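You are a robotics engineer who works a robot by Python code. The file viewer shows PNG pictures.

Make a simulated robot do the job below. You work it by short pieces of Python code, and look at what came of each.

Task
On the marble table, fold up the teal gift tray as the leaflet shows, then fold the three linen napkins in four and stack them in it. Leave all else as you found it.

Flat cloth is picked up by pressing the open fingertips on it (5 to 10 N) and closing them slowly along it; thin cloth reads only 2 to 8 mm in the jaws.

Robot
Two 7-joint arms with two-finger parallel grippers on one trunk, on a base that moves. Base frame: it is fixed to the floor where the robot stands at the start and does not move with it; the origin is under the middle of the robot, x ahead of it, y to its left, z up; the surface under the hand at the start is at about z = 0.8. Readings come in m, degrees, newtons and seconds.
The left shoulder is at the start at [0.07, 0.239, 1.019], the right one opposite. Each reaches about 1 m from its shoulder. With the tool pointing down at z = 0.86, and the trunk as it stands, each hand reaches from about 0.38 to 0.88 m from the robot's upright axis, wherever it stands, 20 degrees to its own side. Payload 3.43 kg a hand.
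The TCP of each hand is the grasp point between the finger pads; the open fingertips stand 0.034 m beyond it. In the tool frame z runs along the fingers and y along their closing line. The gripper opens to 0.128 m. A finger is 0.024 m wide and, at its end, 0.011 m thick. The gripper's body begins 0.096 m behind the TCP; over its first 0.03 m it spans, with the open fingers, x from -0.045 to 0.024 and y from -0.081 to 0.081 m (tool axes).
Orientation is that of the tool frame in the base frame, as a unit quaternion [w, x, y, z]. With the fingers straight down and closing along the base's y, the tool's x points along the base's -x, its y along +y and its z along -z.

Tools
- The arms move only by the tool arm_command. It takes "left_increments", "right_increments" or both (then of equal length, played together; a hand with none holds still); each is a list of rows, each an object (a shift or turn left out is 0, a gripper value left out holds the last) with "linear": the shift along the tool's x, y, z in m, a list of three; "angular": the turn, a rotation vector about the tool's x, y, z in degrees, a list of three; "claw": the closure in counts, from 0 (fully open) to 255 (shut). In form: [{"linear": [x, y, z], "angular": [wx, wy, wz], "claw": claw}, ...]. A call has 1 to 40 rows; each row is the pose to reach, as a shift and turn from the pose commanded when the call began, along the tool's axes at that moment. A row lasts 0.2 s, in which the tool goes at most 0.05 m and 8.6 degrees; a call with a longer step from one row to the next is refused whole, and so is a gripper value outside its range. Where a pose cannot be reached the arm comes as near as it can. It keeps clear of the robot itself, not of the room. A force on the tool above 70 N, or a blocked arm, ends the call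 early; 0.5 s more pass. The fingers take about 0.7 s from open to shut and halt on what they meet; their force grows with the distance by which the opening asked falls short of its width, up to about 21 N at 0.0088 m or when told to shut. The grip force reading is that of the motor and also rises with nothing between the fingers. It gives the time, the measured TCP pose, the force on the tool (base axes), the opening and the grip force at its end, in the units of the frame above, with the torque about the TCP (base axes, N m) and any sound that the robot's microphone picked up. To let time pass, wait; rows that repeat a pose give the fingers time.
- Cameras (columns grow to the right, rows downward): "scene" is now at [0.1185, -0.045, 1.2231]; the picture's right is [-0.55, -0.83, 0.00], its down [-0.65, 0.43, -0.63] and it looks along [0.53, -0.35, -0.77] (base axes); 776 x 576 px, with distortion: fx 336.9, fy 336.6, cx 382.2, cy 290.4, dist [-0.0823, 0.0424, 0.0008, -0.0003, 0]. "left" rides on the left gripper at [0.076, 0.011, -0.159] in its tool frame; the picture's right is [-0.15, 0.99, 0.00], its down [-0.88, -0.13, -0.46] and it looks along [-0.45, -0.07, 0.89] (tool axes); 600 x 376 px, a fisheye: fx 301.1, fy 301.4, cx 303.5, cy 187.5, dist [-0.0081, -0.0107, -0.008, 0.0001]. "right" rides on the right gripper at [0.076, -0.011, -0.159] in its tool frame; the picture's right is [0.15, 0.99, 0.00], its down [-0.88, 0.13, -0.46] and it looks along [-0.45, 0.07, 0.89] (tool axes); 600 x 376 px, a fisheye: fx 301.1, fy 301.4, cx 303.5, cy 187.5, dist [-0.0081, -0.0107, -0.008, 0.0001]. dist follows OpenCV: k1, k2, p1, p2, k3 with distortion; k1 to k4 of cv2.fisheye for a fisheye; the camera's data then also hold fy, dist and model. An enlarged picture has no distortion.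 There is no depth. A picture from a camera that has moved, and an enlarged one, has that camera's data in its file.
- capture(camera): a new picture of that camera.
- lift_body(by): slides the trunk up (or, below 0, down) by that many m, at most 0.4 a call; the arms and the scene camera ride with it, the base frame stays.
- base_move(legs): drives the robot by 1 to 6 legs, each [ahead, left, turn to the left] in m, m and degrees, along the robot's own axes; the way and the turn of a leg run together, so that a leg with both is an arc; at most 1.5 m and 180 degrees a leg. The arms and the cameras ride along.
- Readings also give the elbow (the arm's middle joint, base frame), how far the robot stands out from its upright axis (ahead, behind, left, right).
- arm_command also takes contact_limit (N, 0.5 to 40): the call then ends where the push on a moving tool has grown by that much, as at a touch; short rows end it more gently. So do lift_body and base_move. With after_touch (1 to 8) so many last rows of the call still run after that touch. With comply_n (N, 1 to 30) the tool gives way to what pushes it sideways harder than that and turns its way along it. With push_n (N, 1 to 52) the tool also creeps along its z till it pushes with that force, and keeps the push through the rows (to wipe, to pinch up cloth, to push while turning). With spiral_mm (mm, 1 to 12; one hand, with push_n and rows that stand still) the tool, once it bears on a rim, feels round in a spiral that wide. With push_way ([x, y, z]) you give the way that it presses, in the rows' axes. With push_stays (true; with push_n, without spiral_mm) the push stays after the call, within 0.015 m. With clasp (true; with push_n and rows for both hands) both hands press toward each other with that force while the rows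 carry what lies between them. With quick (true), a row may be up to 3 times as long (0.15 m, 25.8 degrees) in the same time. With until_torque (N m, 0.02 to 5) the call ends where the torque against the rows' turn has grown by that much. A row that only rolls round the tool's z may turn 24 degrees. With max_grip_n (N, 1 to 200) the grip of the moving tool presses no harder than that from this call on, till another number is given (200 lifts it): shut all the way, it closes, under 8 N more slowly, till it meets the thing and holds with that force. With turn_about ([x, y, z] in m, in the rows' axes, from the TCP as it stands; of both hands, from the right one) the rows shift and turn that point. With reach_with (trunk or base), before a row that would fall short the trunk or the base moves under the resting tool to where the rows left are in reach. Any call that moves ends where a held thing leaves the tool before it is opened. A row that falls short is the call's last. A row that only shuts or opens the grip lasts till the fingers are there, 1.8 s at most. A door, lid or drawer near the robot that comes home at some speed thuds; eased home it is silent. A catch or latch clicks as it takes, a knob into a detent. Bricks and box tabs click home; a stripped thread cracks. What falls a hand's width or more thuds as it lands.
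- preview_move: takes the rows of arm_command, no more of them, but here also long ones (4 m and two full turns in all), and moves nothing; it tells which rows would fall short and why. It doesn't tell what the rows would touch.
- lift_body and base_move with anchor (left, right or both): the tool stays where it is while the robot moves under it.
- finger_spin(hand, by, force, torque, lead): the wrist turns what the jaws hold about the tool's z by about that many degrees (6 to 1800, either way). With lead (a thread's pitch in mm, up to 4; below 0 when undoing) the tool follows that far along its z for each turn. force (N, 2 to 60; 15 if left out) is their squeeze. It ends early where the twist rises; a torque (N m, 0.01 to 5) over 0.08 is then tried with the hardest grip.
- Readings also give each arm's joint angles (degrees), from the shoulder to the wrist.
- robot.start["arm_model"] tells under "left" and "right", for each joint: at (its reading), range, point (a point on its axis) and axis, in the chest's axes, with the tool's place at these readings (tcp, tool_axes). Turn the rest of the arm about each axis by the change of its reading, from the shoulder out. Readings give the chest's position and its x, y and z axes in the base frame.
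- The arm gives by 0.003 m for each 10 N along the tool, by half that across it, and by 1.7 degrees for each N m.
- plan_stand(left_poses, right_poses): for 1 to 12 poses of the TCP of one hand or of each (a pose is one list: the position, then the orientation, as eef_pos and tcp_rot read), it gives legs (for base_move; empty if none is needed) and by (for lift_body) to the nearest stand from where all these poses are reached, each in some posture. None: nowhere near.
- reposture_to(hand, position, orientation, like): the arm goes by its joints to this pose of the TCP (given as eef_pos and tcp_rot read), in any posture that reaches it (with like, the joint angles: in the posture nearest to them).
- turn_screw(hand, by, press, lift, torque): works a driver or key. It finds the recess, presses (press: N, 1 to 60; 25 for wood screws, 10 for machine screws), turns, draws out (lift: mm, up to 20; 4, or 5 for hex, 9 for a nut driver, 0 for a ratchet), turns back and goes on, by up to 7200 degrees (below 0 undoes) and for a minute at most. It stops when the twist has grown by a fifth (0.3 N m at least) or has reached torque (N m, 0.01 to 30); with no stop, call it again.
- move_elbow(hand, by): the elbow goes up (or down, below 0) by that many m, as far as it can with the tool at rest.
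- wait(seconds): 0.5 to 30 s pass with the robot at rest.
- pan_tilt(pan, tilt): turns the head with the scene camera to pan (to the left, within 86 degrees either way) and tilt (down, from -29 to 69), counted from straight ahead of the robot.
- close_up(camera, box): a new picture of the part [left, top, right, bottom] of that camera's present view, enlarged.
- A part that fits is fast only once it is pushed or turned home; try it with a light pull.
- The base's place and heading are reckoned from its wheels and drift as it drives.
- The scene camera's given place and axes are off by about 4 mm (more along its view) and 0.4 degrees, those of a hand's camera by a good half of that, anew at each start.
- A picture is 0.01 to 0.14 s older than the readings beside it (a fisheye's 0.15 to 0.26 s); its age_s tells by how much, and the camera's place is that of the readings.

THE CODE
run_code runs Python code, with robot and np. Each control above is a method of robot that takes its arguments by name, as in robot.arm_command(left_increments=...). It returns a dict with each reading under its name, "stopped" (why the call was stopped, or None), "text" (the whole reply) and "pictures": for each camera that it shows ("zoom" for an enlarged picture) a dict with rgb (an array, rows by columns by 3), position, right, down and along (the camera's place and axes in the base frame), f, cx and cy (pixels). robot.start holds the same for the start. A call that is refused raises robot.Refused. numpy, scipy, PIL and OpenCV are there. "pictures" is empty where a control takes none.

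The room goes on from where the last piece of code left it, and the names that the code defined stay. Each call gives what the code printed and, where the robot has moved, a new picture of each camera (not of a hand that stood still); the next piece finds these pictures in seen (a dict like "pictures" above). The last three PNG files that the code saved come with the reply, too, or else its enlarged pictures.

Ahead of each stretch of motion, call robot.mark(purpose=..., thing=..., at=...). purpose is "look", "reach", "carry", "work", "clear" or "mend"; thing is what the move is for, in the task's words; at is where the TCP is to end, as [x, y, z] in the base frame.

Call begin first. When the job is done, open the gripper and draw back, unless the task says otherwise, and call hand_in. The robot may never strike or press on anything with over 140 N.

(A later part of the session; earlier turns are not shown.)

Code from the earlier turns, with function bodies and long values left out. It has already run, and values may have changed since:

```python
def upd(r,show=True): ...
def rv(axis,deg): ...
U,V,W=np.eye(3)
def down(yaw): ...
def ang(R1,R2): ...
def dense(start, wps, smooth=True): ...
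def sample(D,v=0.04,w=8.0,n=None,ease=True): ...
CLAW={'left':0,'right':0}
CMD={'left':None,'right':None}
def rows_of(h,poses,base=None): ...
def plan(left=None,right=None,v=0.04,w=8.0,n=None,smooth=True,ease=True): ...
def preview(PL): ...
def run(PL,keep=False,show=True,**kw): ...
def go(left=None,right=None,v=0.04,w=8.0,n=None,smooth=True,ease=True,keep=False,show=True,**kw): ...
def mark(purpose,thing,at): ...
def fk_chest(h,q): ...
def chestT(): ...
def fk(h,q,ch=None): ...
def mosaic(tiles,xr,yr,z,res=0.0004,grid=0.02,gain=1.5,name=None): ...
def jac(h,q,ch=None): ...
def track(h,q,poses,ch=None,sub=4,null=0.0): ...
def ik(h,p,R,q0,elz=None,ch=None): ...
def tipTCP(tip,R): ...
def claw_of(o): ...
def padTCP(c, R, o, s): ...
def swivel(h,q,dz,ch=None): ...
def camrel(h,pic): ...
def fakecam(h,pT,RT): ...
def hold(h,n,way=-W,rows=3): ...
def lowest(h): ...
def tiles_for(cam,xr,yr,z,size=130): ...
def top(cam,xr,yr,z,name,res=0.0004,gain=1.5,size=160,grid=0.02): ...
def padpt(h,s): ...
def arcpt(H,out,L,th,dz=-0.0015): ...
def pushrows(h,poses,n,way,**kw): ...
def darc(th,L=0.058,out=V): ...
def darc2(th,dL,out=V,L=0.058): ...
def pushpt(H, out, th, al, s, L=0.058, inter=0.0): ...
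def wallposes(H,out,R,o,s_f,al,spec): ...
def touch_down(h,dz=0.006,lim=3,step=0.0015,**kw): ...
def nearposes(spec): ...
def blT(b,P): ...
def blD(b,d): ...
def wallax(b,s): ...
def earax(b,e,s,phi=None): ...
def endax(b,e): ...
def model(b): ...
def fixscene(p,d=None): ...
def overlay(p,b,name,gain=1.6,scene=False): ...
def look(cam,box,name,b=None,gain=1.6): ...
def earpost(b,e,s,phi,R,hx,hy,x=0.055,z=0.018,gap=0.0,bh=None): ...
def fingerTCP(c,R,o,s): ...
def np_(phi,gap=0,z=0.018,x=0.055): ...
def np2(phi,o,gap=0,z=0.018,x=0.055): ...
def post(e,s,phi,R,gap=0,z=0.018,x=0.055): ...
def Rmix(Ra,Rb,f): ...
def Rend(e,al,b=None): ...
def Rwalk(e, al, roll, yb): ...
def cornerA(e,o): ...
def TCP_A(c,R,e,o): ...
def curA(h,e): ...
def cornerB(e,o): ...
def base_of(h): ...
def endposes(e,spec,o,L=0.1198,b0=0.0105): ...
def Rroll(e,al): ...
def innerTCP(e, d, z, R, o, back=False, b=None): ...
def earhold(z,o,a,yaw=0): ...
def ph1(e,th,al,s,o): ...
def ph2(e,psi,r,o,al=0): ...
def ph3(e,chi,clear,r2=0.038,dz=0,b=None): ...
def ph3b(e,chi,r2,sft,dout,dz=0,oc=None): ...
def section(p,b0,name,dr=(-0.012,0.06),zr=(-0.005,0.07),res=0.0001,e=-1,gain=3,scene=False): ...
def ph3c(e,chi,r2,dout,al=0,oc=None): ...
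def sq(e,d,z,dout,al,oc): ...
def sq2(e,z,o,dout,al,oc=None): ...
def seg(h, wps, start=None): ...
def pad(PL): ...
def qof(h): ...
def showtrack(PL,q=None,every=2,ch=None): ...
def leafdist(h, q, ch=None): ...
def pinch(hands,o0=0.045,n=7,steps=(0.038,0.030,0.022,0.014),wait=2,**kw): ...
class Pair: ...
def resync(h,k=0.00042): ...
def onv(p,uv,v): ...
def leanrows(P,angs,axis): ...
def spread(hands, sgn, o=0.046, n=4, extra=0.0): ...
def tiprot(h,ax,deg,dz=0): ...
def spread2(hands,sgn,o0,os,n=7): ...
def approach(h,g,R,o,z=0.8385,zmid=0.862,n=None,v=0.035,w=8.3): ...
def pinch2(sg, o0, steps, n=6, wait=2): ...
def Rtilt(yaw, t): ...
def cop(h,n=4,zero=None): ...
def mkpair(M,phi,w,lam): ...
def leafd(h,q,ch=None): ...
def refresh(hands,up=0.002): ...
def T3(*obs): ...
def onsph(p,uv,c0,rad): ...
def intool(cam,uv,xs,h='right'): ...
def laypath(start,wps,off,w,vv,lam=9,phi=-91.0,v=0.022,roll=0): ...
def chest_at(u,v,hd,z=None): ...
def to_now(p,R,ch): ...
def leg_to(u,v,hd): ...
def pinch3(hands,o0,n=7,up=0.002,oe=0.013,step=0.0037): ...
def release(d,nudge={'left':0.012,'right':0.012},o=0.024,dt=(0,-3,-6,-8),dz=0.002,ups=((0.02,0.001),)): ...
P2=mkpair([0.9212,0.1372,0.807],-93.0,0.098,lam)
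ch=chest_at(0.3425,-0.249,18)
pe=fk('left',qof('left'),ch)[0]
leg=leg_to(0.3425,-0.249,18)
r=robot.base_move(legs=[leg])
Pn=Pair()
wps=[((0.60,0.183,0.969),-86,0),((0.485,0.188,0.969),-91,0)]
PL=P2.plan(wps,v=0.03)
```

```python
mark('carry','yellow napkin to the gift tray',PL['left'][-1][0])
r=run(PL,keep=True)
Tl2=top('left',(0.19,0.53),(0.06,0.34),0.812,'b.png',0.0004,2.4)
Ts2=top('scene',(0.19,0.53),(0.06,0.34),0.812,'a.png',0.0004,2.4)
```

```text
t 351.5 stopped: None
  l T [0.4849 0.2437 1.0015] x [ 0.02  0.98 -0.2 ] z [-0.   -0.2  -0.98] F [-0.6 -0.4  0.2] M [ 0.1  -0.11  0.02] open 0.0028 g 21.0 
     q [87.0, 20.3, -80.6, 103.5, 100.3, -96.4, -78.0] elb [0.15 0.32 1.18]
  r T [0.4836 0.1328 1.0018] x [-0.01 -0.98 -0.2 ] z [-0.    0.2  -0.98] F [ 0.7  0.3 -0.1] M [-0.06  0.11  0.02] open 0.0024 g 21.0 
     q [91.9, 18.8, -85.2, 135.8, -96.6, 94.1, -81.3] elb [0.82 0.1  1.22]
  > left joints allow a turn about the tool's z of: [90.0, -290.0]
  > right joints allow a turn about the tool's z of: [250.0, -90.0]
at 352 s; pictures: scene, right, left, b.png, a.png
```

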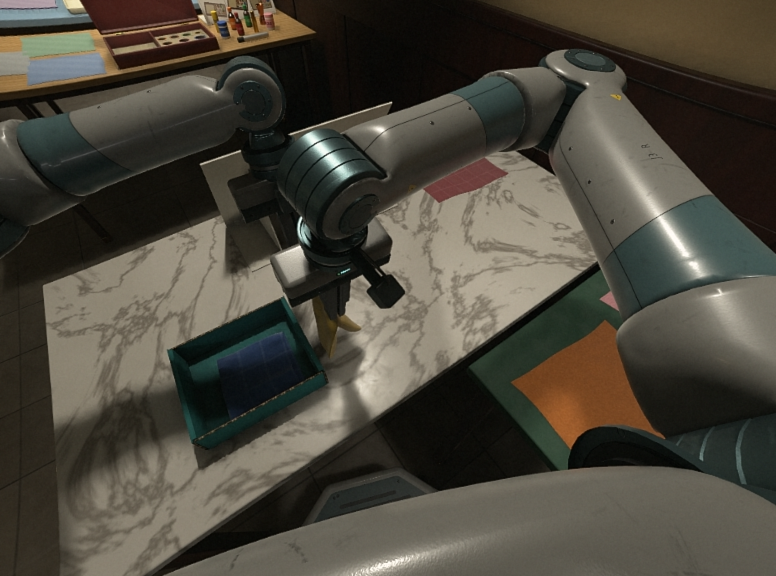

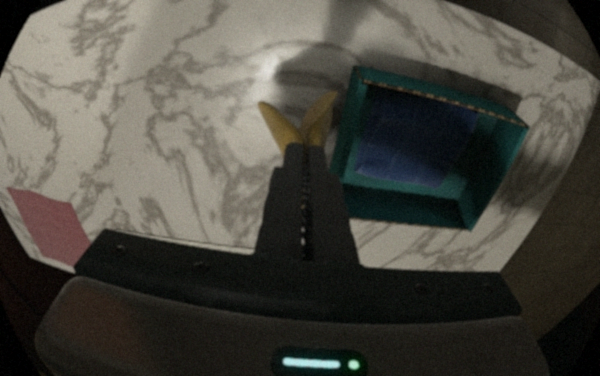

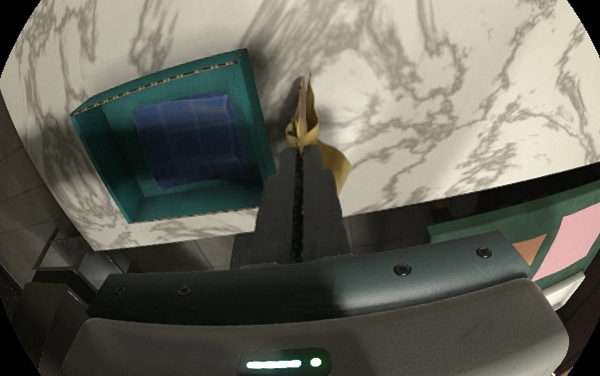

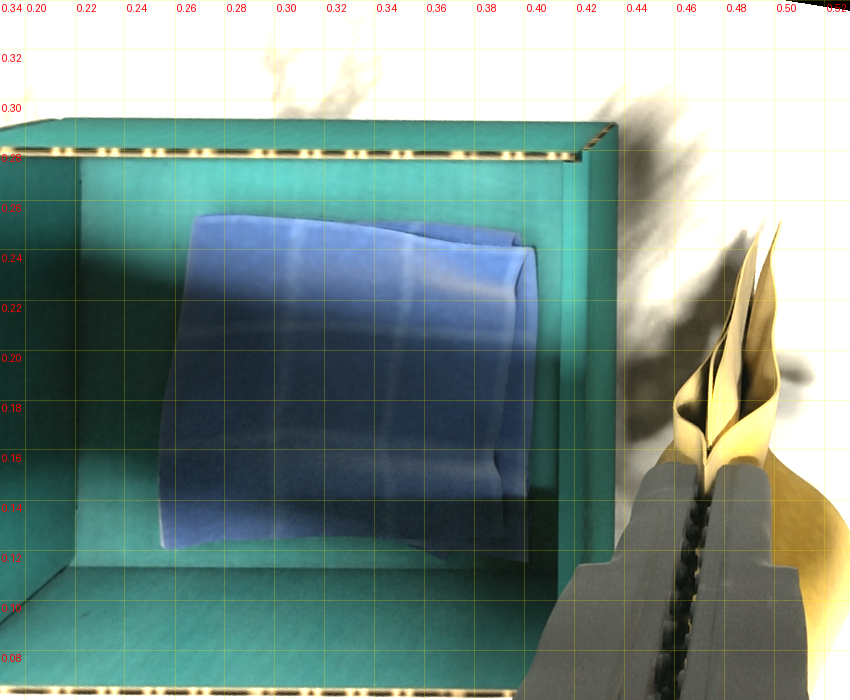

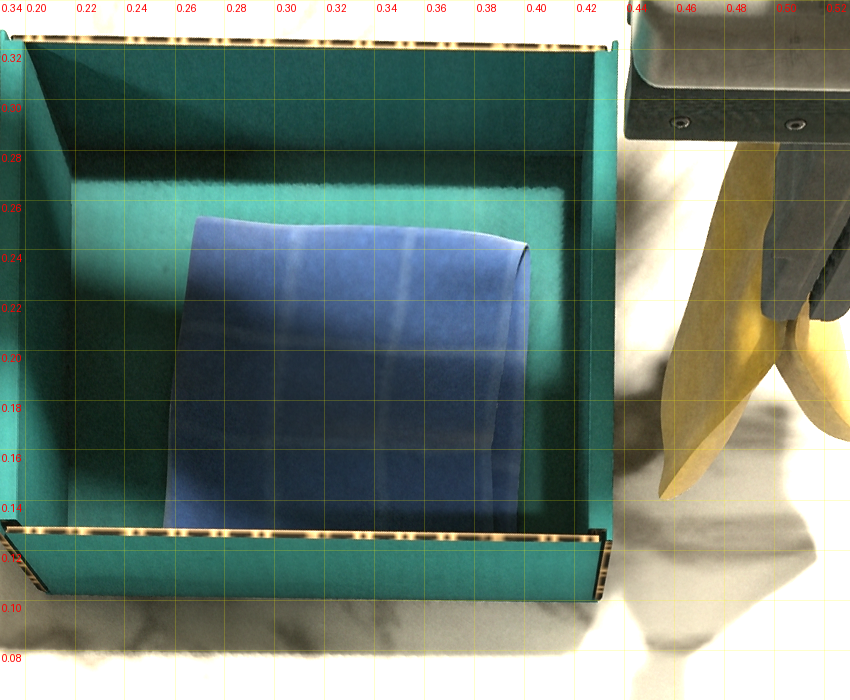

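```python
a=look('scene',[290,280,390,380],'a.png',None,2.4)
c=look('right',[240,60,380,180],'c.png',None,2.4)
```

```text
at 352 s; pictures: a.png, c.png
```

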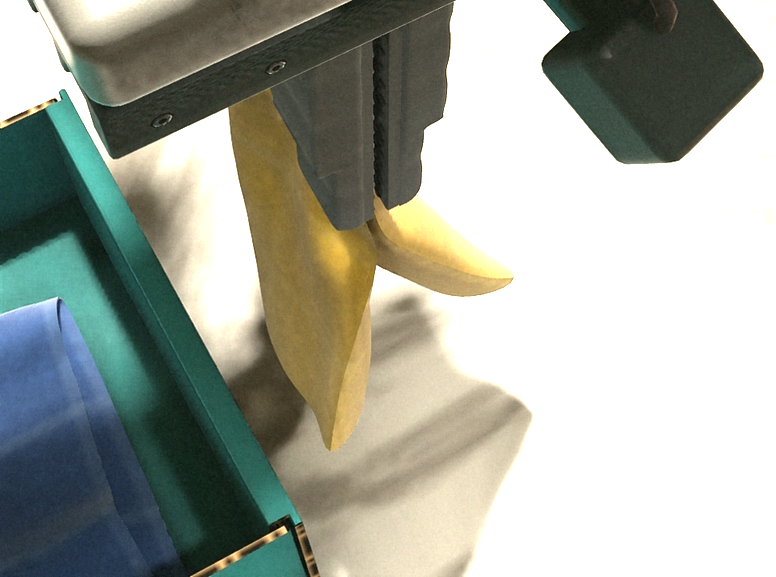

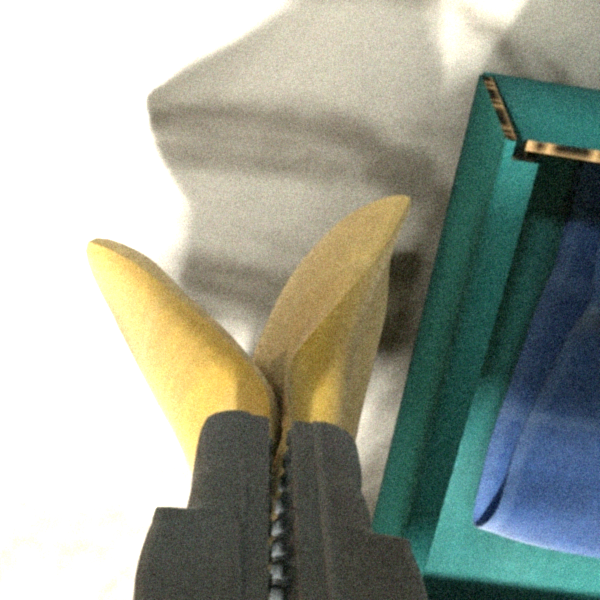

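```python
print('left corner',T3((fixscene(a),(331,450)),(c,(408,197))))
print('right corner',T3((fixscene(a),(513,279)),(c,(91,242))))
print('blue far right top',T3((fixscene(a),(59,298)),(c,(477,526))))
wl=[(0.470,0.957,0,0),(0.445,0.948,3,0),(0.412,0.942,16,1),(0.380,0.929,35,4),(0.345,0.897,66,8),(0.320,0.857,88,12),(0.302,0.830,88,14.4),(0.288,0.8215,90,16)]
PL=laypath((0.484,0.968),wl,0,0.0976,0.193,11.5,phi=-91,v=0.019,roll=2)
preview(PL);qe=showtrack(PL,every=3)
print([leafd('left',t[0]) for t in track('left',qof('left'),PL['left'])])
for h in PL: print(h,[(p[0]+0.034*p[1][:,2]).round(3).tolist() for p in PL[h]][::3])
```

```text
left corner (array([0.454 , 0.1256, 0.8591]), array([0.0006, 0.0006]))
right corner (array([0.5292, 0.1436, 0.8674]), array([0.0013, 0.0013]))
blue far right top (array([0.4049, 0.2407, 0.8268]), array([0.0004, 0.0004]))
15 rows: every row is in reach
l 0 [0.478 0.245 0.995] [ 86.  21. -81. 103. 100. -96. -79.] 0.0 elb [0.14 0.32 1.18]
l 3 [0.423 0.247 0.977] [ 84.  29. -81. 110.  99. -95. -80.] 0.0 elb [0.09 0.32 1.16]
l 6 [0.369 0.249 0.956] [ 80.  38. -80. 117.  98. -91. -85.] 0.0 elb [0.01 0.3  1.15]
l 9 [0.329 0.249 0.914] [ 74.  47. -80. 120.  93. -85. -91.] 0.0 elb [-0.05  0.28  1.12]
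l 12 [0.296 0.25  0.864] [ 68.  53. -80. 121.  90. -77. -99.] 0.0 elb [-0.09  0.25  1.1 ]
l 14 [0.279 0.25  0.853] [  66.   56.  -80.  121.   89.  -75. -103.] 0.0 elb [-0.11  0.23  1.1 ]
r 0 [0.477 0.134 0.995] [ 91.  18. -86. 135. -98.  94. -81.] 0.0 elb [0.81 0.1  1.21]
r 3 [0.423 0.136 0.978] [ 90.   9. -88. 131. -99.  95. -77.] 0.0 elb [0.76 0.14 1.2 ]
r 6 [0.369 0.137 0.957] [  89.   -1.  -91.  124. -100.   97.  -73.] 0.0 elb [0.68 0.16 1.19]
r 9 [0.328 0.138 0.914] [  87.  -10.  -97.  116. -102.   98.  -73.] 0.0 elb [0.62 0.17 1.17]
r 12 [0.296 0.139 0.865] [  83.  -17. -103.  107. -105.   98.  -73.] 0.0 elb [0.57 0.17 1.15]
r 14 [0.279 0.139 0.854] [  82.  -20. -104.  103. -104.   98.  -74.] 0.0 elb [0.54 0.16 1.14]
[0.104, 0.098, 0.096, 0.095, 0.094, 0.092, 0.092, 0.097, 0.102, 0.108, 0.117, 0.13, 0.145, 0.159, 0.167]
left [[0.478, 0.238, 0.962], [0.424, 0.24, 0.944], [0.372, 0.241, 0.923], [0.334, 0.242, 0.881], [0.304, 0.242, 0.832]]
right [[0.477, 0.141, 0.962], [0.424, 0.142, 0.944], [0.372, 0.143, 0.923], [0.334, 0.144, 0.881], [0.304, 0.144, 0.832]]
at 352 s; pictures: scene
```

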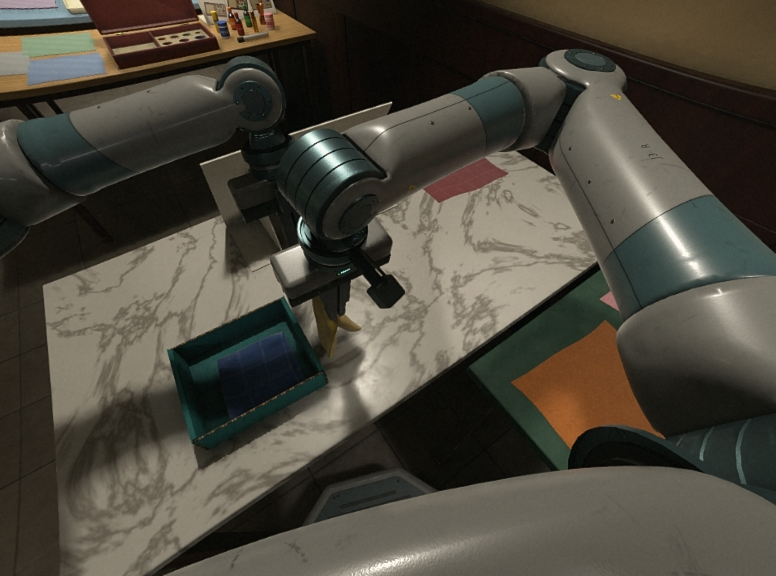

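```python
wl=[(0.473,0.951,0,0),(0.445,0.943,3,0),(0.412,0.939,16,1),(0.380,0.928,35,4),(0.345,0.897,66,8),(0.320,0.857,88,12),(0.302,0.830,88,14.4),(0.288,0.8215,90,16)]
PL=laypath((0.484,0.968),wl,0,0.0976,0.193,11.5,phi=-91,v=0.018,roll=2)
pv=preview(PL)
if 'every row' in pv['text']:
    mark('carry','yellow napkin: lay it folded in four on the blue one in the tray',PL['left'][-1][0])
    r=run(PL,keep=True)
```

```text
16 rows: every row is in reach
t 355.6 stopped: None
  l T [0.2788 0.2498 0.8518] x [ 0.08  0.97 -0.22] z [ 0.27 -0.24 -0.93] F [-0.1  0.1 -0.4] M [ 0.01 -0.07  0.  ] open 0.0028 g 21.2 
     q [64.9, 56.5, -79.3, 121.7, 88.9, -74.7, -102.5] elb [-0.11  0.23  1.09]
  r T [0.2782 0.1393 0.853 ] x [ 0.03 -0.99 -0.16] z [ 0.27  0.16 -0.95] F [0.3 0.3 0.5] M [-0.03  0.05 -0.01] open 0.0024 g 21.0 
     q [82.3, -20.1, -104.3, 103.6, -104.6, 98.5, -73.2] elb [0.54 0.16 1.14]
  > left joints allow a turn about the tool's z of: [70.0, -270.0]
  > right joints allow a turn about the tool's z of: [250.0, -100.0]
at 356 s; pictures: scene, right, left
```

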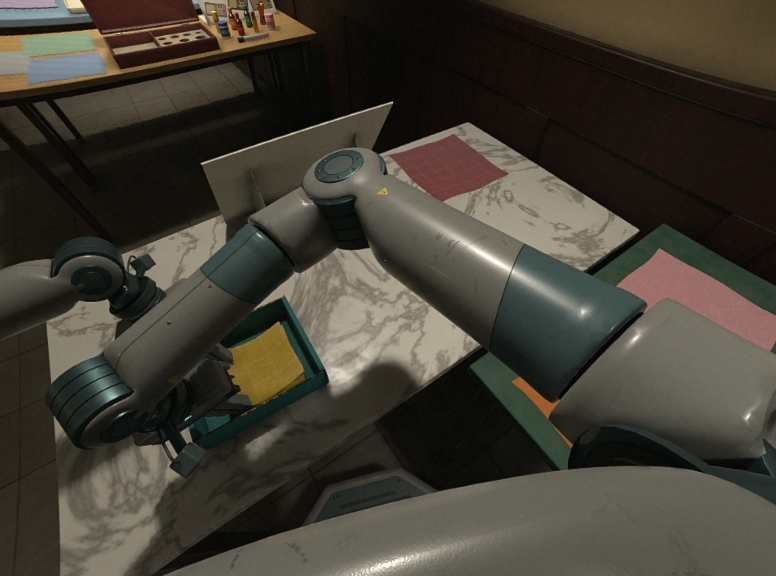

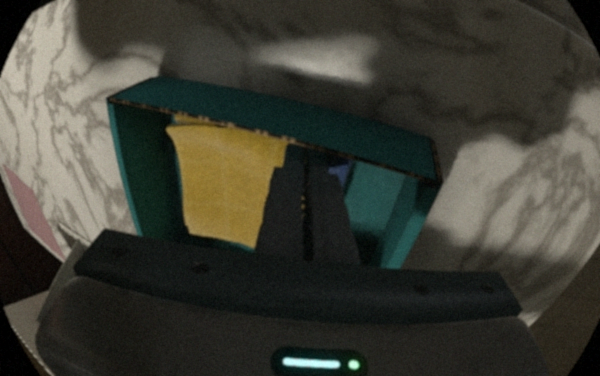

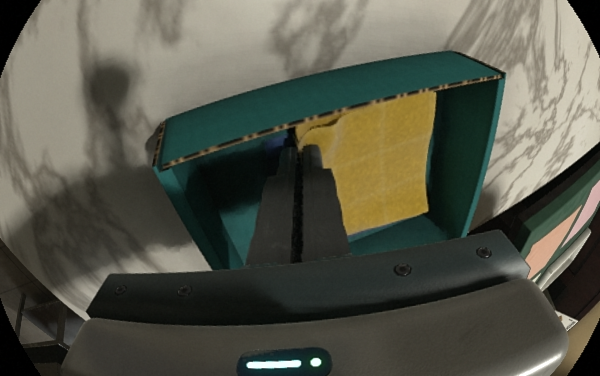

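```python
a=look('scene',[200,290,340,430],'a.png',None,2.4)
b=look('left',[270,80,460,250],'b.png',None,2.4)
Tr=top('scene',(0.84,1.32),(0.30,0.72),0.801,'c.png',0.0006,1.8)
```

```text
at 356 s; pictures: a.png, b.png, c.png
```

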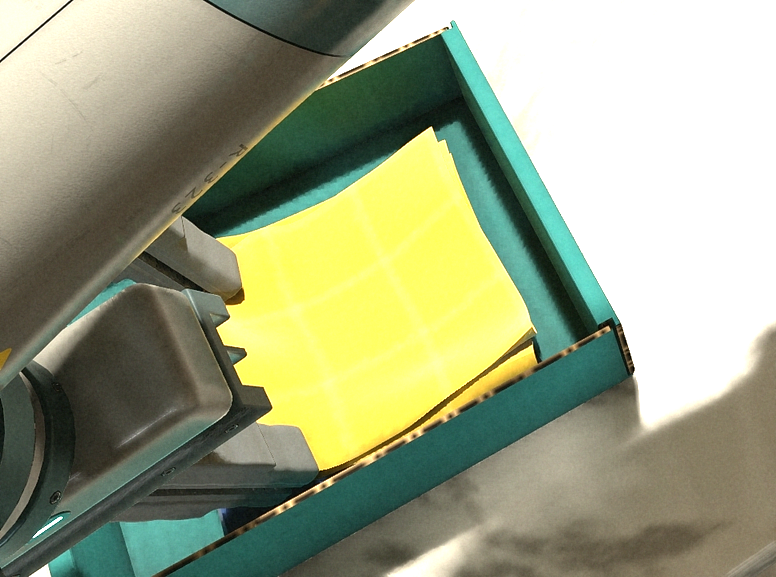

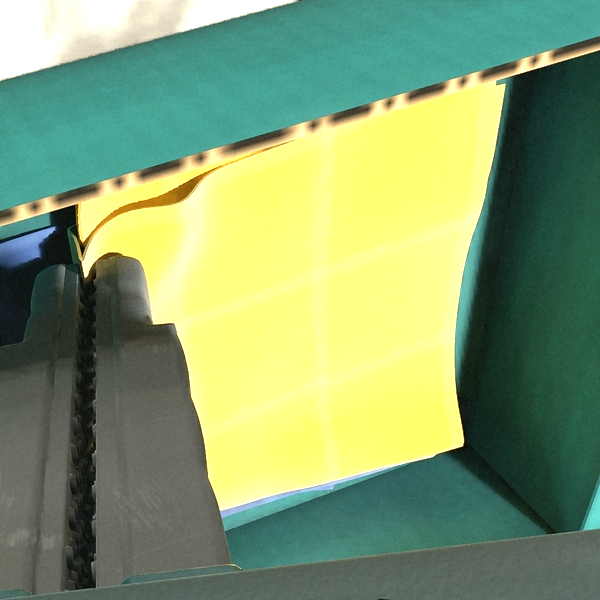

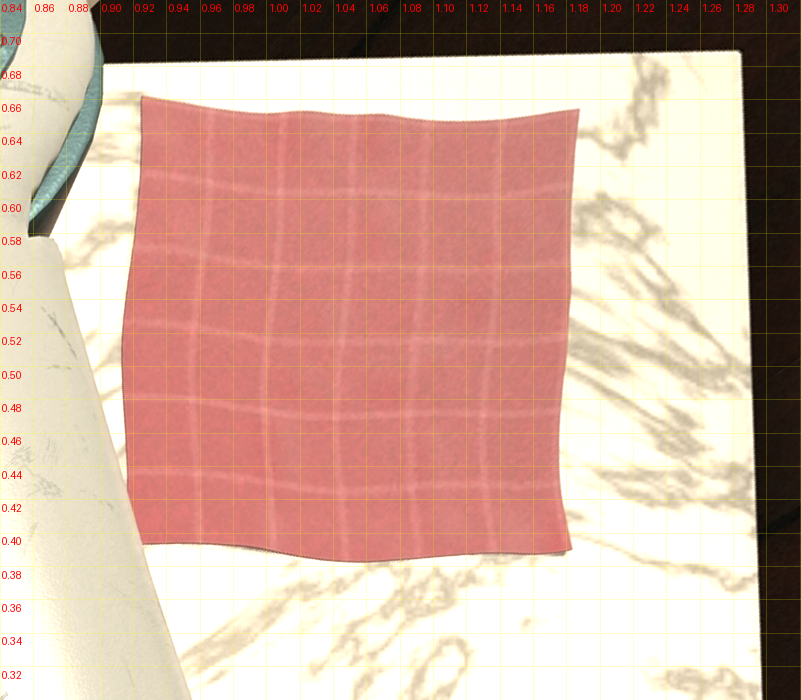

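```python
PL=release([-1,0,0],nudge={'left':0.010,'right':0.010},o=0.024,dt=(0,-3,-6,-8),ups=((0.02,0.001),(0.055,-0.003),(0.085,-0.014),(0.10,-0.03)))
pv=preview(PL)
for h in PL: print(h,[(p[0]+0.034*p[1][:,2]).round(3).tolist() for p in PL[h]])
if 'every row' in pv['text']:
    mark('clear','yellow napkin: let go in the tray and draw back',PL['left'][-1][0])
    r=run(PL,keep=True)
```

```text
8 rows: every row is in reach
left [[0.282, 0.242, 0.823], [0.277, 0.242, 0.824], [0.271, 0.242, 0.824], [0.267, 0.242, 0.824], [0.266, 0.242, 0.842], [0.27, 0.242, 0.877], [0.281, 0.242, 0.907], [0.297, 0.242, 0.922]]
right [[0.282, 0.145, 0.822], [0.277, 0.145, 0.824], [0.271, 0.145, 0.824], [0.267, 0.145, 0.824], [0.266, 0.145, 0.842], [0.27, 0.145, 0.876], [0.281, 0.145, 0.906], [0.297, 0.145, 0.922]]
t 358.6 stopped: None
  l T [0.2929 0.2502 0.9528] x [ 0.05  0.97 -0.24] z [ 0.14 -0.24 -0.96] F [-0.2 -0.2  0. ] M [ 0.07 -0.06  0.01] open 0.0238 g 0.1 
     q [78.0, 51.0, -77.6, 122.8, 99.0, -88.7, -91.9] elb [-0.07  0.26  1.15]
  r T [0.2931 0.1394 0.954 ] x [ 0.   -0.99 -0.16] z [ 0.14  0.16 -0.98] F [-0.4  0.   0.1] M [-0.01 -0.09 -0.01] open 0.0245 g 0.2 
     q [90.6, -13.6, -92.8, 112.7, -97.0, 97.8, -72.1] elb [0.59 0.17 1.2 ]
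  > left joints allow a turn about the tool's z of: [80.0, -260.0]
  > right joints allow a turn about the tool's z of: [240.0, -100.0]
at 359 s; pictures: scene, right, left
```

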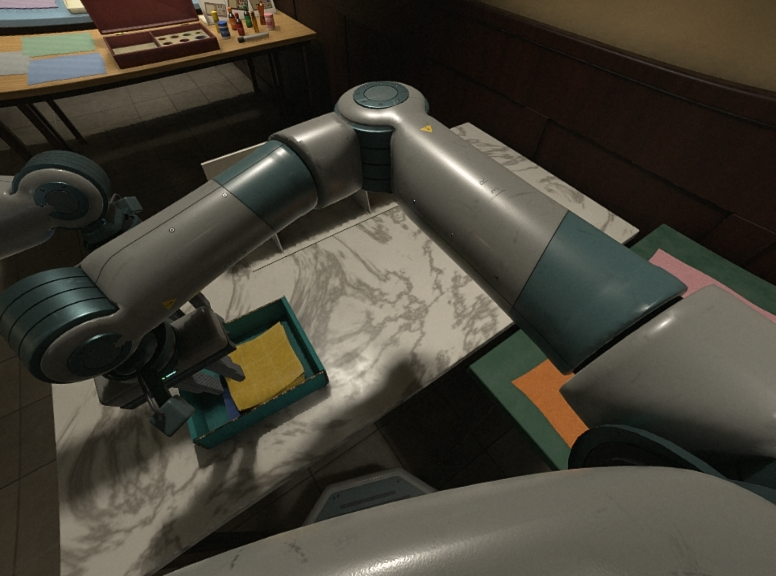

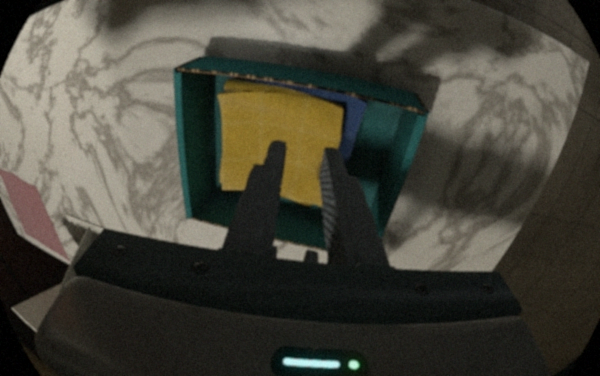

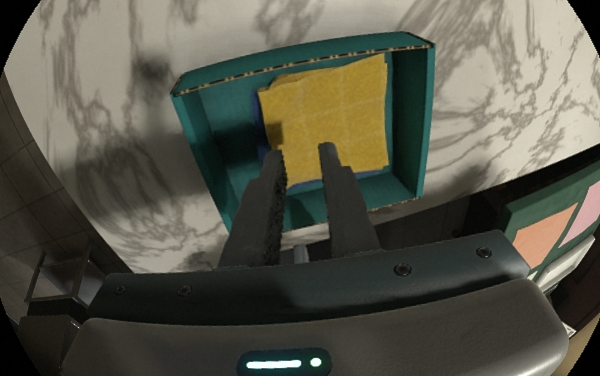

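```python
Tl3=top('left',(0.19,0.45),(0.08,0.32),0.818,'b.png',0.0004,1.7)
Tr3=top('right',(0.19,0.45),(0.08,0.32),0.818,'c.png',0.0004,2.0)
a=look('scene',[200,290,340,430],'a.png',None,1.7)
```

```text
at 359 s; pictures: b.png, c.png, a.png
```

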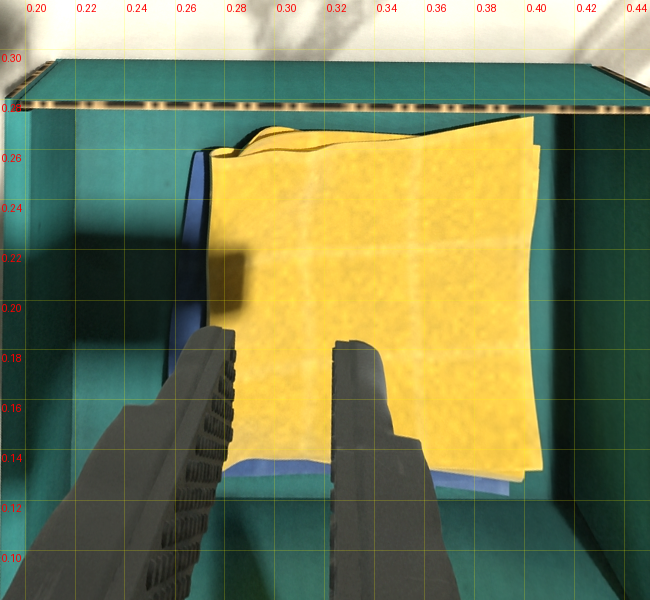

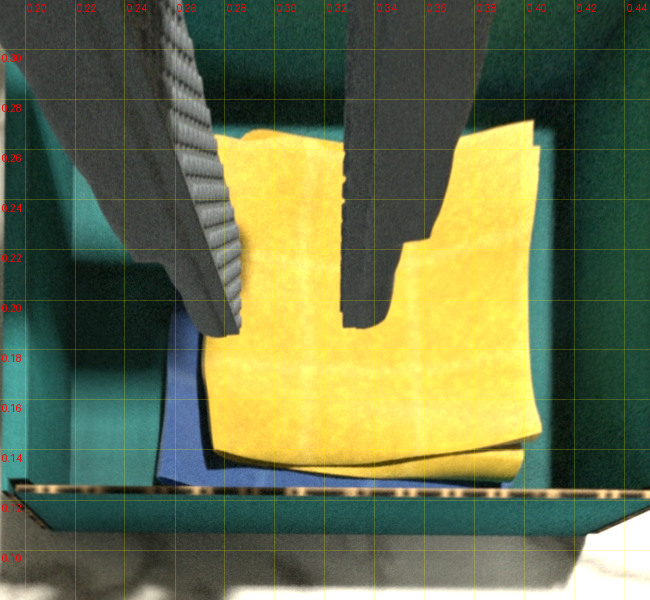

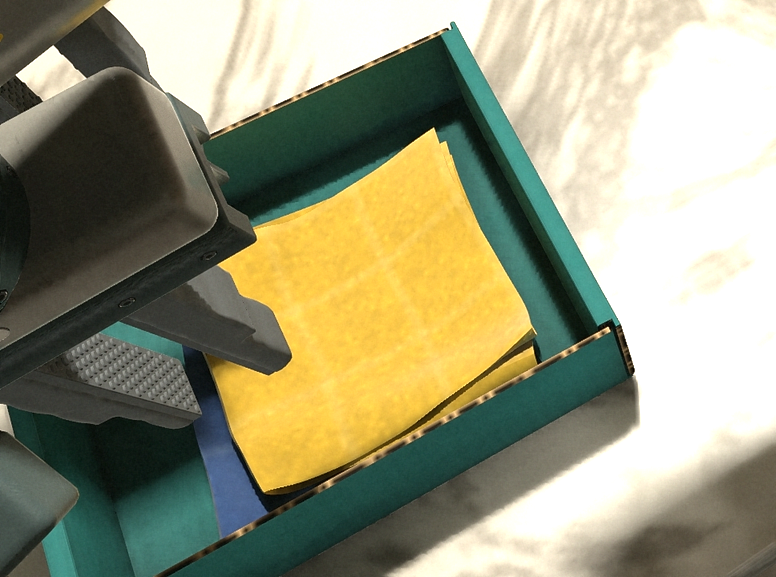

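```python
ch38=chest_at(0.38,-0.179,38)
def Rlean(yaw,a):  # wrist leans toward -v by a
    return rv(U,a)@down(yaw)
print(Rlean(270,20)[:,2])
pl,Rl=to_now((0.84,0.17,0.96),down(180),ch38)
pr,Rr=to_now((1.03,0.17,0.96),Rlean(270,18),ch38)
print(pl,pr)
sl=(*base_of('left'),CLAW['left']);sr=(*base_of('right'),CLAW['right'])
Dl=dense(sl,[((0.44,0.262,0.975),Rmix(sl[1],Rl,0.35),claw_of(0.03)),(pl,Rl,claw_of(0.042))])
Dr=dense(sr,[((0.50,0.15,0.975),Rmix(sr[1],Rr,0.4),claw_of(0.04)),(pr,Rr,0)])
n=max(sample(Dl,0.042,8,'count'),sample(Dr,0.042,8,'count'))
PL={'left':sample(Dl,0.042,8,n),'right':sample(Dr,0.042,8,n)}
pv=preview(PL);qe=showtrack(PL,every=3)
for h in PL: print(h,[leafd(h,t[0]) for t in track(h,qof(h),PL[h])])
print('hand gap',[round(float(np.linalg.norm(a_[0]-b_[0])),3) for a_,b_ in zip(PL['left'],PL['right'])])
for f in np.linspace(0,1,5):
    ch=chest_at(0.34+0.04*f,-0.248+0.069*f,18.5+19.5*f);print(f,leafd('left',qe['left'],ch),leafd('right',qe['right'],ch))
R_=Rlean(270,18)
P_=seg('right',[(tipTCP((1.065,0.40,0.86),R_),R_,0,6),(tipTCP((1.065,0.422,0.801),R_),R_,0,2),(tipTCP((1.01,0.095,0.801),R_),R_,0,8)],start=(np.array([1.03,0.17,0.96]),R_,0))
showtrack({'right':P_},qe,2,ch38)
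```

```text
[ 0.      0.342  -0.9397]
[0.6534 0.2358 0.96  ] [0.8326 0.299  0.96  ]
16 rows: every row is in reach
l 0 [0.311 0.253 0.958] [ 79.  48. -78. 121.  98. -89. -86.] 0.0 elb [-0.06  0.28  1.15]
l 3 [0.397 0.261 0.972] [ 82.  36. -80. 116.  95. -88. -57.] 0.0 elb [0.03 0.31 1.16]
l 6 [0.473 0.262 0.975] [ 85.  26. -82. 109.  91. -88. -31.] 0.0 elb [0.11 0.32 1.17]
l 9 [0.544 0.257 0.974] [ 86.  15. -84. 101.  89. -89.  -6.] 0.0 elb [0.19 0.32 1.17]
l 12 [0.608 0.248 0.969] [ 87.   5. -86.  91.  87. -91.  16.] 0.0 elb [0.26 0.3  1.18]
l 15 [0.653 0.236 0.96 ] [ 87.  -3. -87.  81.  87. -93.  32.] 0.0 elb [0.32 0.28 1.18]
r 0 [0.315 0.139 0.958] [ 91. -10. -92. 116. -98.  97. -73.] 0.0 elb [0.61 0.17 1.21]
r 3 [0.43  0.144 0.972] [  92.    8.  -92.  129. -100.   95.  -82.] 0.0 elb [0.75 0.14 1.22]
r 6 [0.545 0.157 0.975] [  92.   28.  -91.  135. -103.   90. -101.] 0.0 elb [0.87 0.06 1.21]
r 9 [0.655 0.192 0.974] [  91.   45.  -91.  129. -103.   82. -127.] 0.0 elb [ 0.95 -0.04  1.21]
r 12 [0.757 0.247 0.968] [  89.   52.  -90.  114.  -99.   75. -153.] 0.0 elb [ 0.98 -0.09  1.2 ]
r 15 [0.833 0.299 0.96 ] [  84.   53.  -84.   97.  -96.   74. -172.] 0.0133 elb [ 0.98 -0.1   1.18]
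left [0.123, 0.111, 0.102, 0.097, 0.096, 0.099, 0.107, 0.117, 0.122, 0.124, 0.128, 0.133, 0.139, 0.139, 0.141, 0.143]
right [0.244, 0.251, 0.262, 0.277, 0.282, 0.279, 0.275, 0.266, 0.255, 0.241, 0.226, 0.207, 0.186, 0.165, 0.147, 0.146]
hand gap [0.113, 0.116, 0.119, 0.121, 0.123, 0.126, 0.127, 0.128, 0.128, 0.129, 0.132, 0.139, 0.149, 0.163, 0.182, 0.19]
0.0 0.144 0.147
0.25 0.126 0.189
0.5 0.113 0.226
0.75 0.106 0.272
1.0 0.102 0.313
r 0 [1.036 0.207 0.949] [  88.   47.  -92.   93.  -94.   69. -172.] 0.0124 elb [ 1.03 -0.21  1.19]
r 2 [1.047 0.28  0.926] [  87.   39.  -92.   83.  -95.   67. -172.] 0.0355 elb [ 1.02 -0.14  1.18]
r 4 [1.059 0.353 0.904] [  87.   31.  -92.   74.  -95.   67. -172.] 0.0716 elb [ 1.   -0.09  1.18]
r 6 [1.065 0.4   0.863] [  87.   26.  -92.   69.  -95.   67. -172.] 0.1116 elb [ 0.98 -0.06  1.18]
r 8 [1.058 0.371 0.833] [  87.   29.  -92.   72.  -95.   67. -172.] 0.1195 elb [ 0.99 -0.07  1.18]
r 10 [1.044 0.289 0.833] [  78.   36.  -92.   79. -101.   61. -172.] 0.0399 elb [ 1.01 -0.13  1.13]
r 12 [1.031 0.207 0.833] [ 105.   39. -139.   87.  -79.   34. -172.] 0.0491 elb [ 1.02 -0.16  1.27]
r 14 [1.017 0.125 0.833] [ 102.   49. -131.  101.  -93.   39. -167.] 0.0 elb [ 1.03 -0.23  1.24]
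r 15 [1.01  0.084 0.833] [ 103.   55. -133.  107.  -97.   39. -164.] 0.0 elb [ 1.04 -0.27  1.24]
at 359 s; pictures: scene
```

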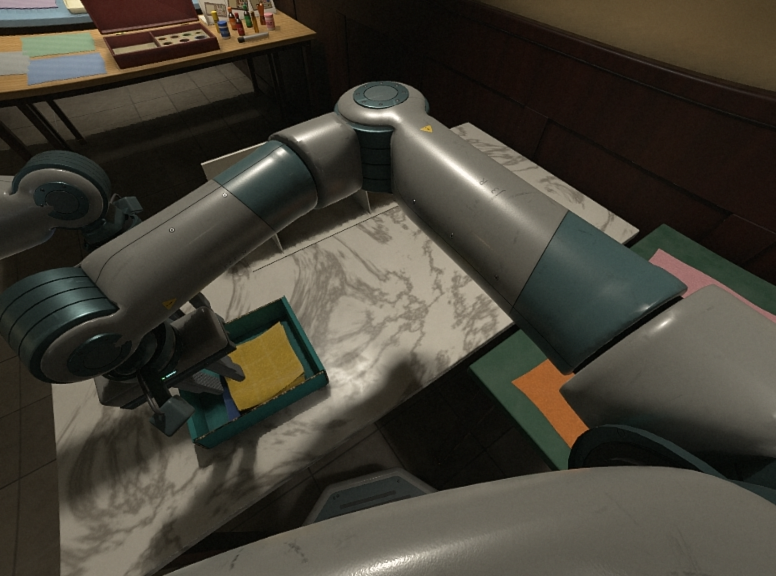

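```python
def handpts(p,R):
    L=[(x,y,z) for x in np.linspace(-.045,.024,3) for y in np.linspace(-.081,.081,7) for z in(-.096,-.126)]
    L+=[(x,y,z) for x in(.05,.08,.105) for y in(-.03,0,.03) for z in(-.13,-.16,-.19)]
    L+=[(.05*np.cos(t),.05*np.sin(t),z) for t in np.linspace(0,6.28,9) for z in(-.15,-.2,-.25,-.29)]
    L+=[(0,y,z) for y in(-.03,0,.03) for z in(.034,0,-.04)]
    return p+np.array(L)@R.T
def hgap(A,B): return [round(float(np.linalg.norm(handpts(*a_[:2])[:,None]-handpts(*b_[:2])[None],axis=2).min()),3) for a_,b_ in zip(A,B)]
pl,Rl=to_now((0.83,0.17,0.96),down(180),ch38)
pr,Rr=to_now((1.06,0.19,0.96),Rlean(180,6),ch38)
print(pl,pr)
Dl=dense(sl,[((0.41,0.265,0.975),Rmix(sl[1],Rl,0.35),claw_of(0.03)),(pl,Rl,claw_of(0.042))])
Dr=dense(sr,[((0.56,0.14,0.975),Rmix(sr[1],Rr,0.3),claw_of(0.04)),(pr,Rr,0)])
n=max(sample(Dl,0.042,8,'count'),sample(Dr,0.044,8,'count'))
PL={'left':sample(Dl,0.042,8,n),'right':sample(Dr,0.044,8,n)}
pv=preview(PL);qe=showtrack(PL,every=4)
for h in PL: print(h,[leafd(h,t[0]) for t in track(h,qof(h),PL[h])])
print('hand gap',hgap(PL['left'],PL['right']))
for f in np.linspace(0,1,5):
    ch=chest_at(0.34+0.04*f,-0.248+0.069*f,18.5+19.5*f);print(f,leafd('left',qe['left'],ch),leafd('right',qe['right'],ch))
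R_=Rlean(90,18)
P_=seg('right',[(tipTCP((1.065,0.40,0.86),R_),R_,0,12),(tipTCP((1.065,0.422,0.801),R_),R_,0,2),(tipTCP((1.01,0.095,0.801),R_),R_,0,8)],start=(np.array([1.06,0.19,0.96]),Rlean(180,6),0))
showtrack({'right':P_},qe,2,ch38)
print(hgap([(np.array([0.83,0.17,0.96]),down(180))]*len(P_),P_))
```

```text
[0.6439 0.2324 0.96  ] [0.8542 0.3278 0.96  ]
16 rows: every row is in reach
l 0 [0.306 0.253 0.958] [ 79.  49. -78. 122.  99. -89. -86.] 0.0 elb [-0.06  0.28  1.15]
l 4 [0.395 0.265 0.975] [ 83.  37. -80. 116.  94. -88. -50.] 0.0 elb [0.02 0.31 1.16]
l 8 [0.488 0.262 0.974] [ 85.  23. -83. 108.  90. -89. -14.] 0.0 elb [0.13 0.32 1.17]
l 12 [0.585 0.247 0.969] [ 87.   8. -86.  95.  87. -92.  17.] 0.0 elb [0.24 0.31 1.18]
l 15 [0.644 0.232 0.96 ] [ 87.  -2. -87.  84.  87. -93.  33.] 0.0 elb [0.31 0.28 1.18]
r 0 [0.317 0.139 0.958] [ 91. -10. -92. 116. -97.  98. -71.] 0.0 elb [0.62 0.17 1.2 ]
r 4 [0.484 0.14  0.973] [ 91.  16. -90. 131. -96.  96. -69.] 0.0 elb [0.8  0.11 1.21]
r 8 [0.649 0.16  0.974] [ 90.  41. -88. 129. -96.  92. -76.] 0.0 elb [ 0.94 -0.02  1.2 ]
r 12 [0.785 0.256 0.968] [ 88.  47. -87. 103. -94.  88. -85.] 0.0 elb [ 0.96 -0.06  1.19]
r 15 [0.854 0.328 0.96 ] [ 87.  43. -86.  80. -93.  86. -90.] 0.0 elb [ 0.94 -0.02  1.19]
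left [0.127, 0.119, 0.113, 0.109, 0.107, 0.108, 0.112, 0.118, 0.12, 0.122, 0.127, 0.133, 0.139, 0.141, 0.144, 0.147]
right [0.243, 0.25, 0.26, 0.275, 0.274, 0.273, 0.269, 0.256, 0.237, 0.214, 0.188, 0.161, 0.132, 0.103, 0.073, 0.065]
hand gap [0.055, 0.047, 0.042, 0.043, 0.044, 0.051, 0.059, 0.071, 0.075, 0.072, 0.075, 0.062, 0.057, 0.056, 0.071, 0.076]
0.0 0.148 0.067
0.25 0.123 0.112
0.5 0.108 0.162
0.75 0.101 0.22
1.0 0.096 0.28
r 0 [1.06  0.207 0.954] [ 86.  41. -85.  77. -92.  85. -84.] 0.0 elb [ 1.02 -0.16  1.18]
r 2 [1.061 0.24  0.943] [ 85.  37. -84.  71. -92.  82. -72.] 0.0 elb [ 1.01 -0.13  1.17]
r 4 [1.062 0.273 0.932] [ 84.  33. -84.  64. -92.  80. -60.] 0.0 elb [ 1.   -0.1   1.17]
r 6 [1.063 0.306 0.921] [ 83.  28. -83.  58. -92.  77. -48.] 0.0 elb [ 0.99 -0.07  1.16]
r 8 [1.064 0.34  0.909] [ 82.  24. -82.  50. -93.  74. -36.] 0.0 elb [ 0.97 -0.04  1.15]
r 10 [1.065 0.373 0.898] [ 81.  18. -82.  41. -94.  71. -25.] 0.0 elb [ 0.94 -0.01  1.14]
r 12 [1.065 0.4   0.863] [ 80.   9. -81.  23. -93.  67. -26.] 0.0 elb [0.9  0.04 1.13]
r 14 [1.058 0.371 0.833] [ 77.  18. -83.  41. -95.  65. -17.] 0.0 elb [ 0.94 -0.01  1.11]
r 16 [1.044 0.289 0.833] [  75.   33.  -85.   69. -100.   65.   -3.] 0.0 elb [ 1.   -0.12  1.11]
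r 18 [1.031 0.207 0.833] [  73.   45.  -85.   87. -103.   64.    4.] 0.0 elb [ 1.02 -0.2   1.11]
r 20 [1.017 0.125 0.833] [  71.   56.  -86.  101. -105.   63.    9.] 0.0 elb [ 1.03 -0.28  1.12]
r 21 [1.01  0.084 0.833] [  70.   61.  -86.  107. -106.   62.   10.] 0.0 elb [ 1.03 -0.32  1.13]
[0.075, 0.08, 0.083, 0.087, 0.098, 0.115, 0.116, 0.115, 0.121, 0.129, 0.132, 0.136, 0.155, 0.159, 0.138, 0.127, 0.118, 0.108, 0.107, 0.1, 0.101, 0.106]
at 359 s; pictures: scene
```

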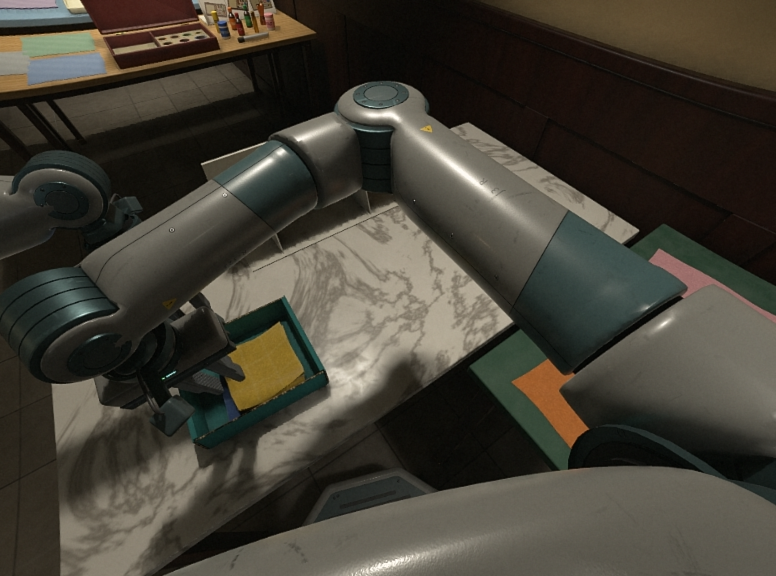

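```python
pr,Rr=to_now((1.07,0.135,0.96),Rlean(180,6),ch38)
Dr=dense(sr,[((0.57,0.135,0.975),Rmix(sr[1],Rr,0.3),claw_of(0.04)),(pr,Rr,0)])
n=max(sample(Dl,0.042,8,'count'),sample(Dr,0.044,8,'count'))
PL={'left':sample(Dl,0.042,8,n),'right':sample(Dr,0.044,8,n)}
pv=preview(PL)
ld=min(leafd('right',t[0]) for t in track('right',qof('right'),PL['right']));g=min(hgap(PL['left'],PL['right']));print(ld,g)
if 'every row' in pv['text'] and ld>0.08 and g>0.035:
    mark('reach','red napkin',PL['right'][-1][0])
    r=run(PL,keep=False)
    if not r['stopped']:
        leg=leg_to(0.38,-0.179,38);print(leg)
        mark('reach','red napkin',(1.07,0.135,0.96))
        r=robot.base_move(legs=[leg]);upd(r);CMD['left']=None;CMD['right']=None
        print(chestT())
```

```text
16 rows: every row is in reach
0.121 0.046
t 363.4 stopped: None
  l T [0.6445 0.2321 0.9592] x [-0.94 -0.33 -0.  ] z [ 0. -0. -1.] F [-0.7  0.3 -0.1] M [-0.05 -0.12 -0.01] open 0.0406 g 0.1 
     q [86.8, -1.2, -86.3, 85.3, 86.3, -93.3, 34.3] elb [0.31 0.28 1.18]
  r T [0.882  0.2796 0.9598] x [-0.94 -0.33 -0.  ] z [-0.03  0.1  -0.99] F [ 0.3 -0.2 -0.4] M [0.04 0.05 0.01] open 0.1281 g 0.2 
     q [86.6, 49.9, -85.1, 89.0, -92.7, 86.3, -89.1] elb [ 0.97 -0.07  1.19]
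  > left joints allow a turn about the tool's z of: [200.0, -140.0]
  > right joints allow a turn about the tool's z of: [260.0, -80.0]
[0.0789, -0.0028, -19.4]
t 365.2 stopped: None
  l T [0.8249 0.1717 0.9593] x [-1.   -0.01 -0.  ] z [ 0. -0. -1.] F [-0.3  0.1 -0.4] M [ 0.   -0.05 -0.01] open 0.0406 g 0.0 
     q [86.8, -1.2, -86.3, 85.3, 86.4, -93.3, 34.2] elb [0.52 0.33 1.18]
  r T [1.0652 0.1387 0.9591] x [-1.   -0.01 -0.  ] z [-0.    0.1  -0.99] F [ 0.1  0.7 -0.1] M [-0.12  0.02 -0.01] open 0.1281 g 0.0 
     q [86.6, 49.9, -85.1, 88.9, -92.6, 86.2, -89.1] elb [ 1.03 -0.23  1.19]
(array([ 0.3811, -0.1819,  1.2011]), array([[ 0.6108, -0.7918,  0.0048],
       [ 0.7918,  0.6108,  0.0027],
       [-0.005 ,  0.0022,  1.    ]]))
at 365 s; pictures: scene, right, left
```

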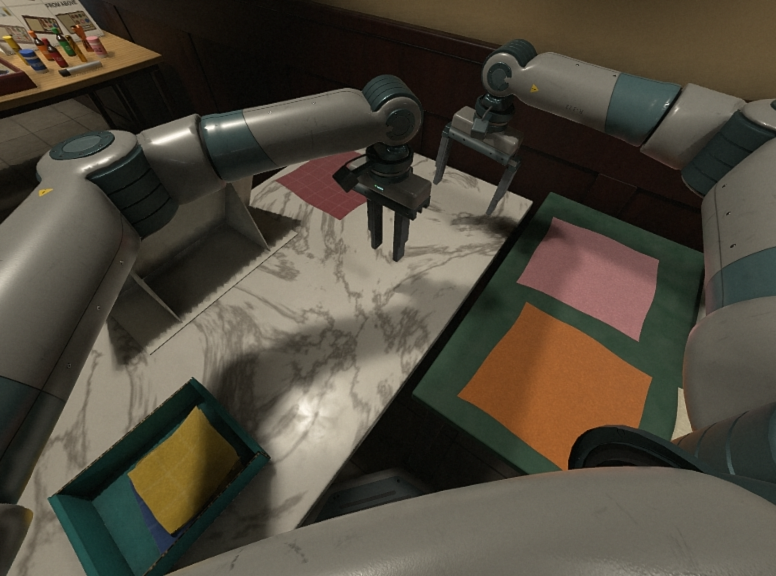

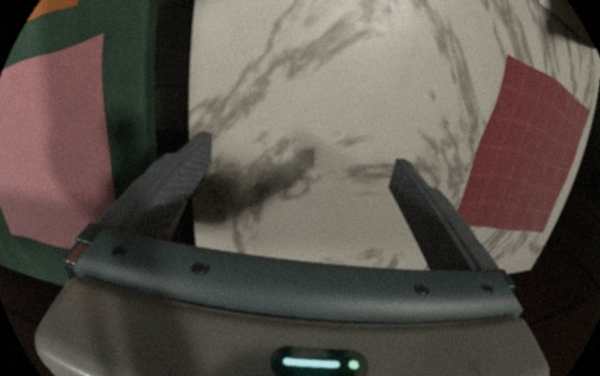

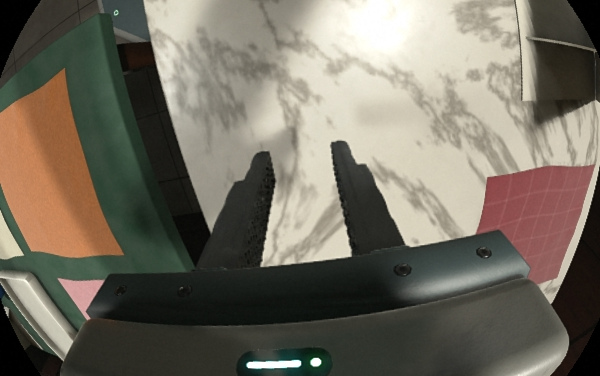

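```python
Tr=top('right',(0.80,1.28),(0.32,0.72),0.801,'c.png',0.0006,1.7)
Tl=top('left',(0.70,1.18),(0.32,0.72),0.801,'b.png',0.0006,1.7)
```

```text
at 365 s; pictures: c.png, b.png
```

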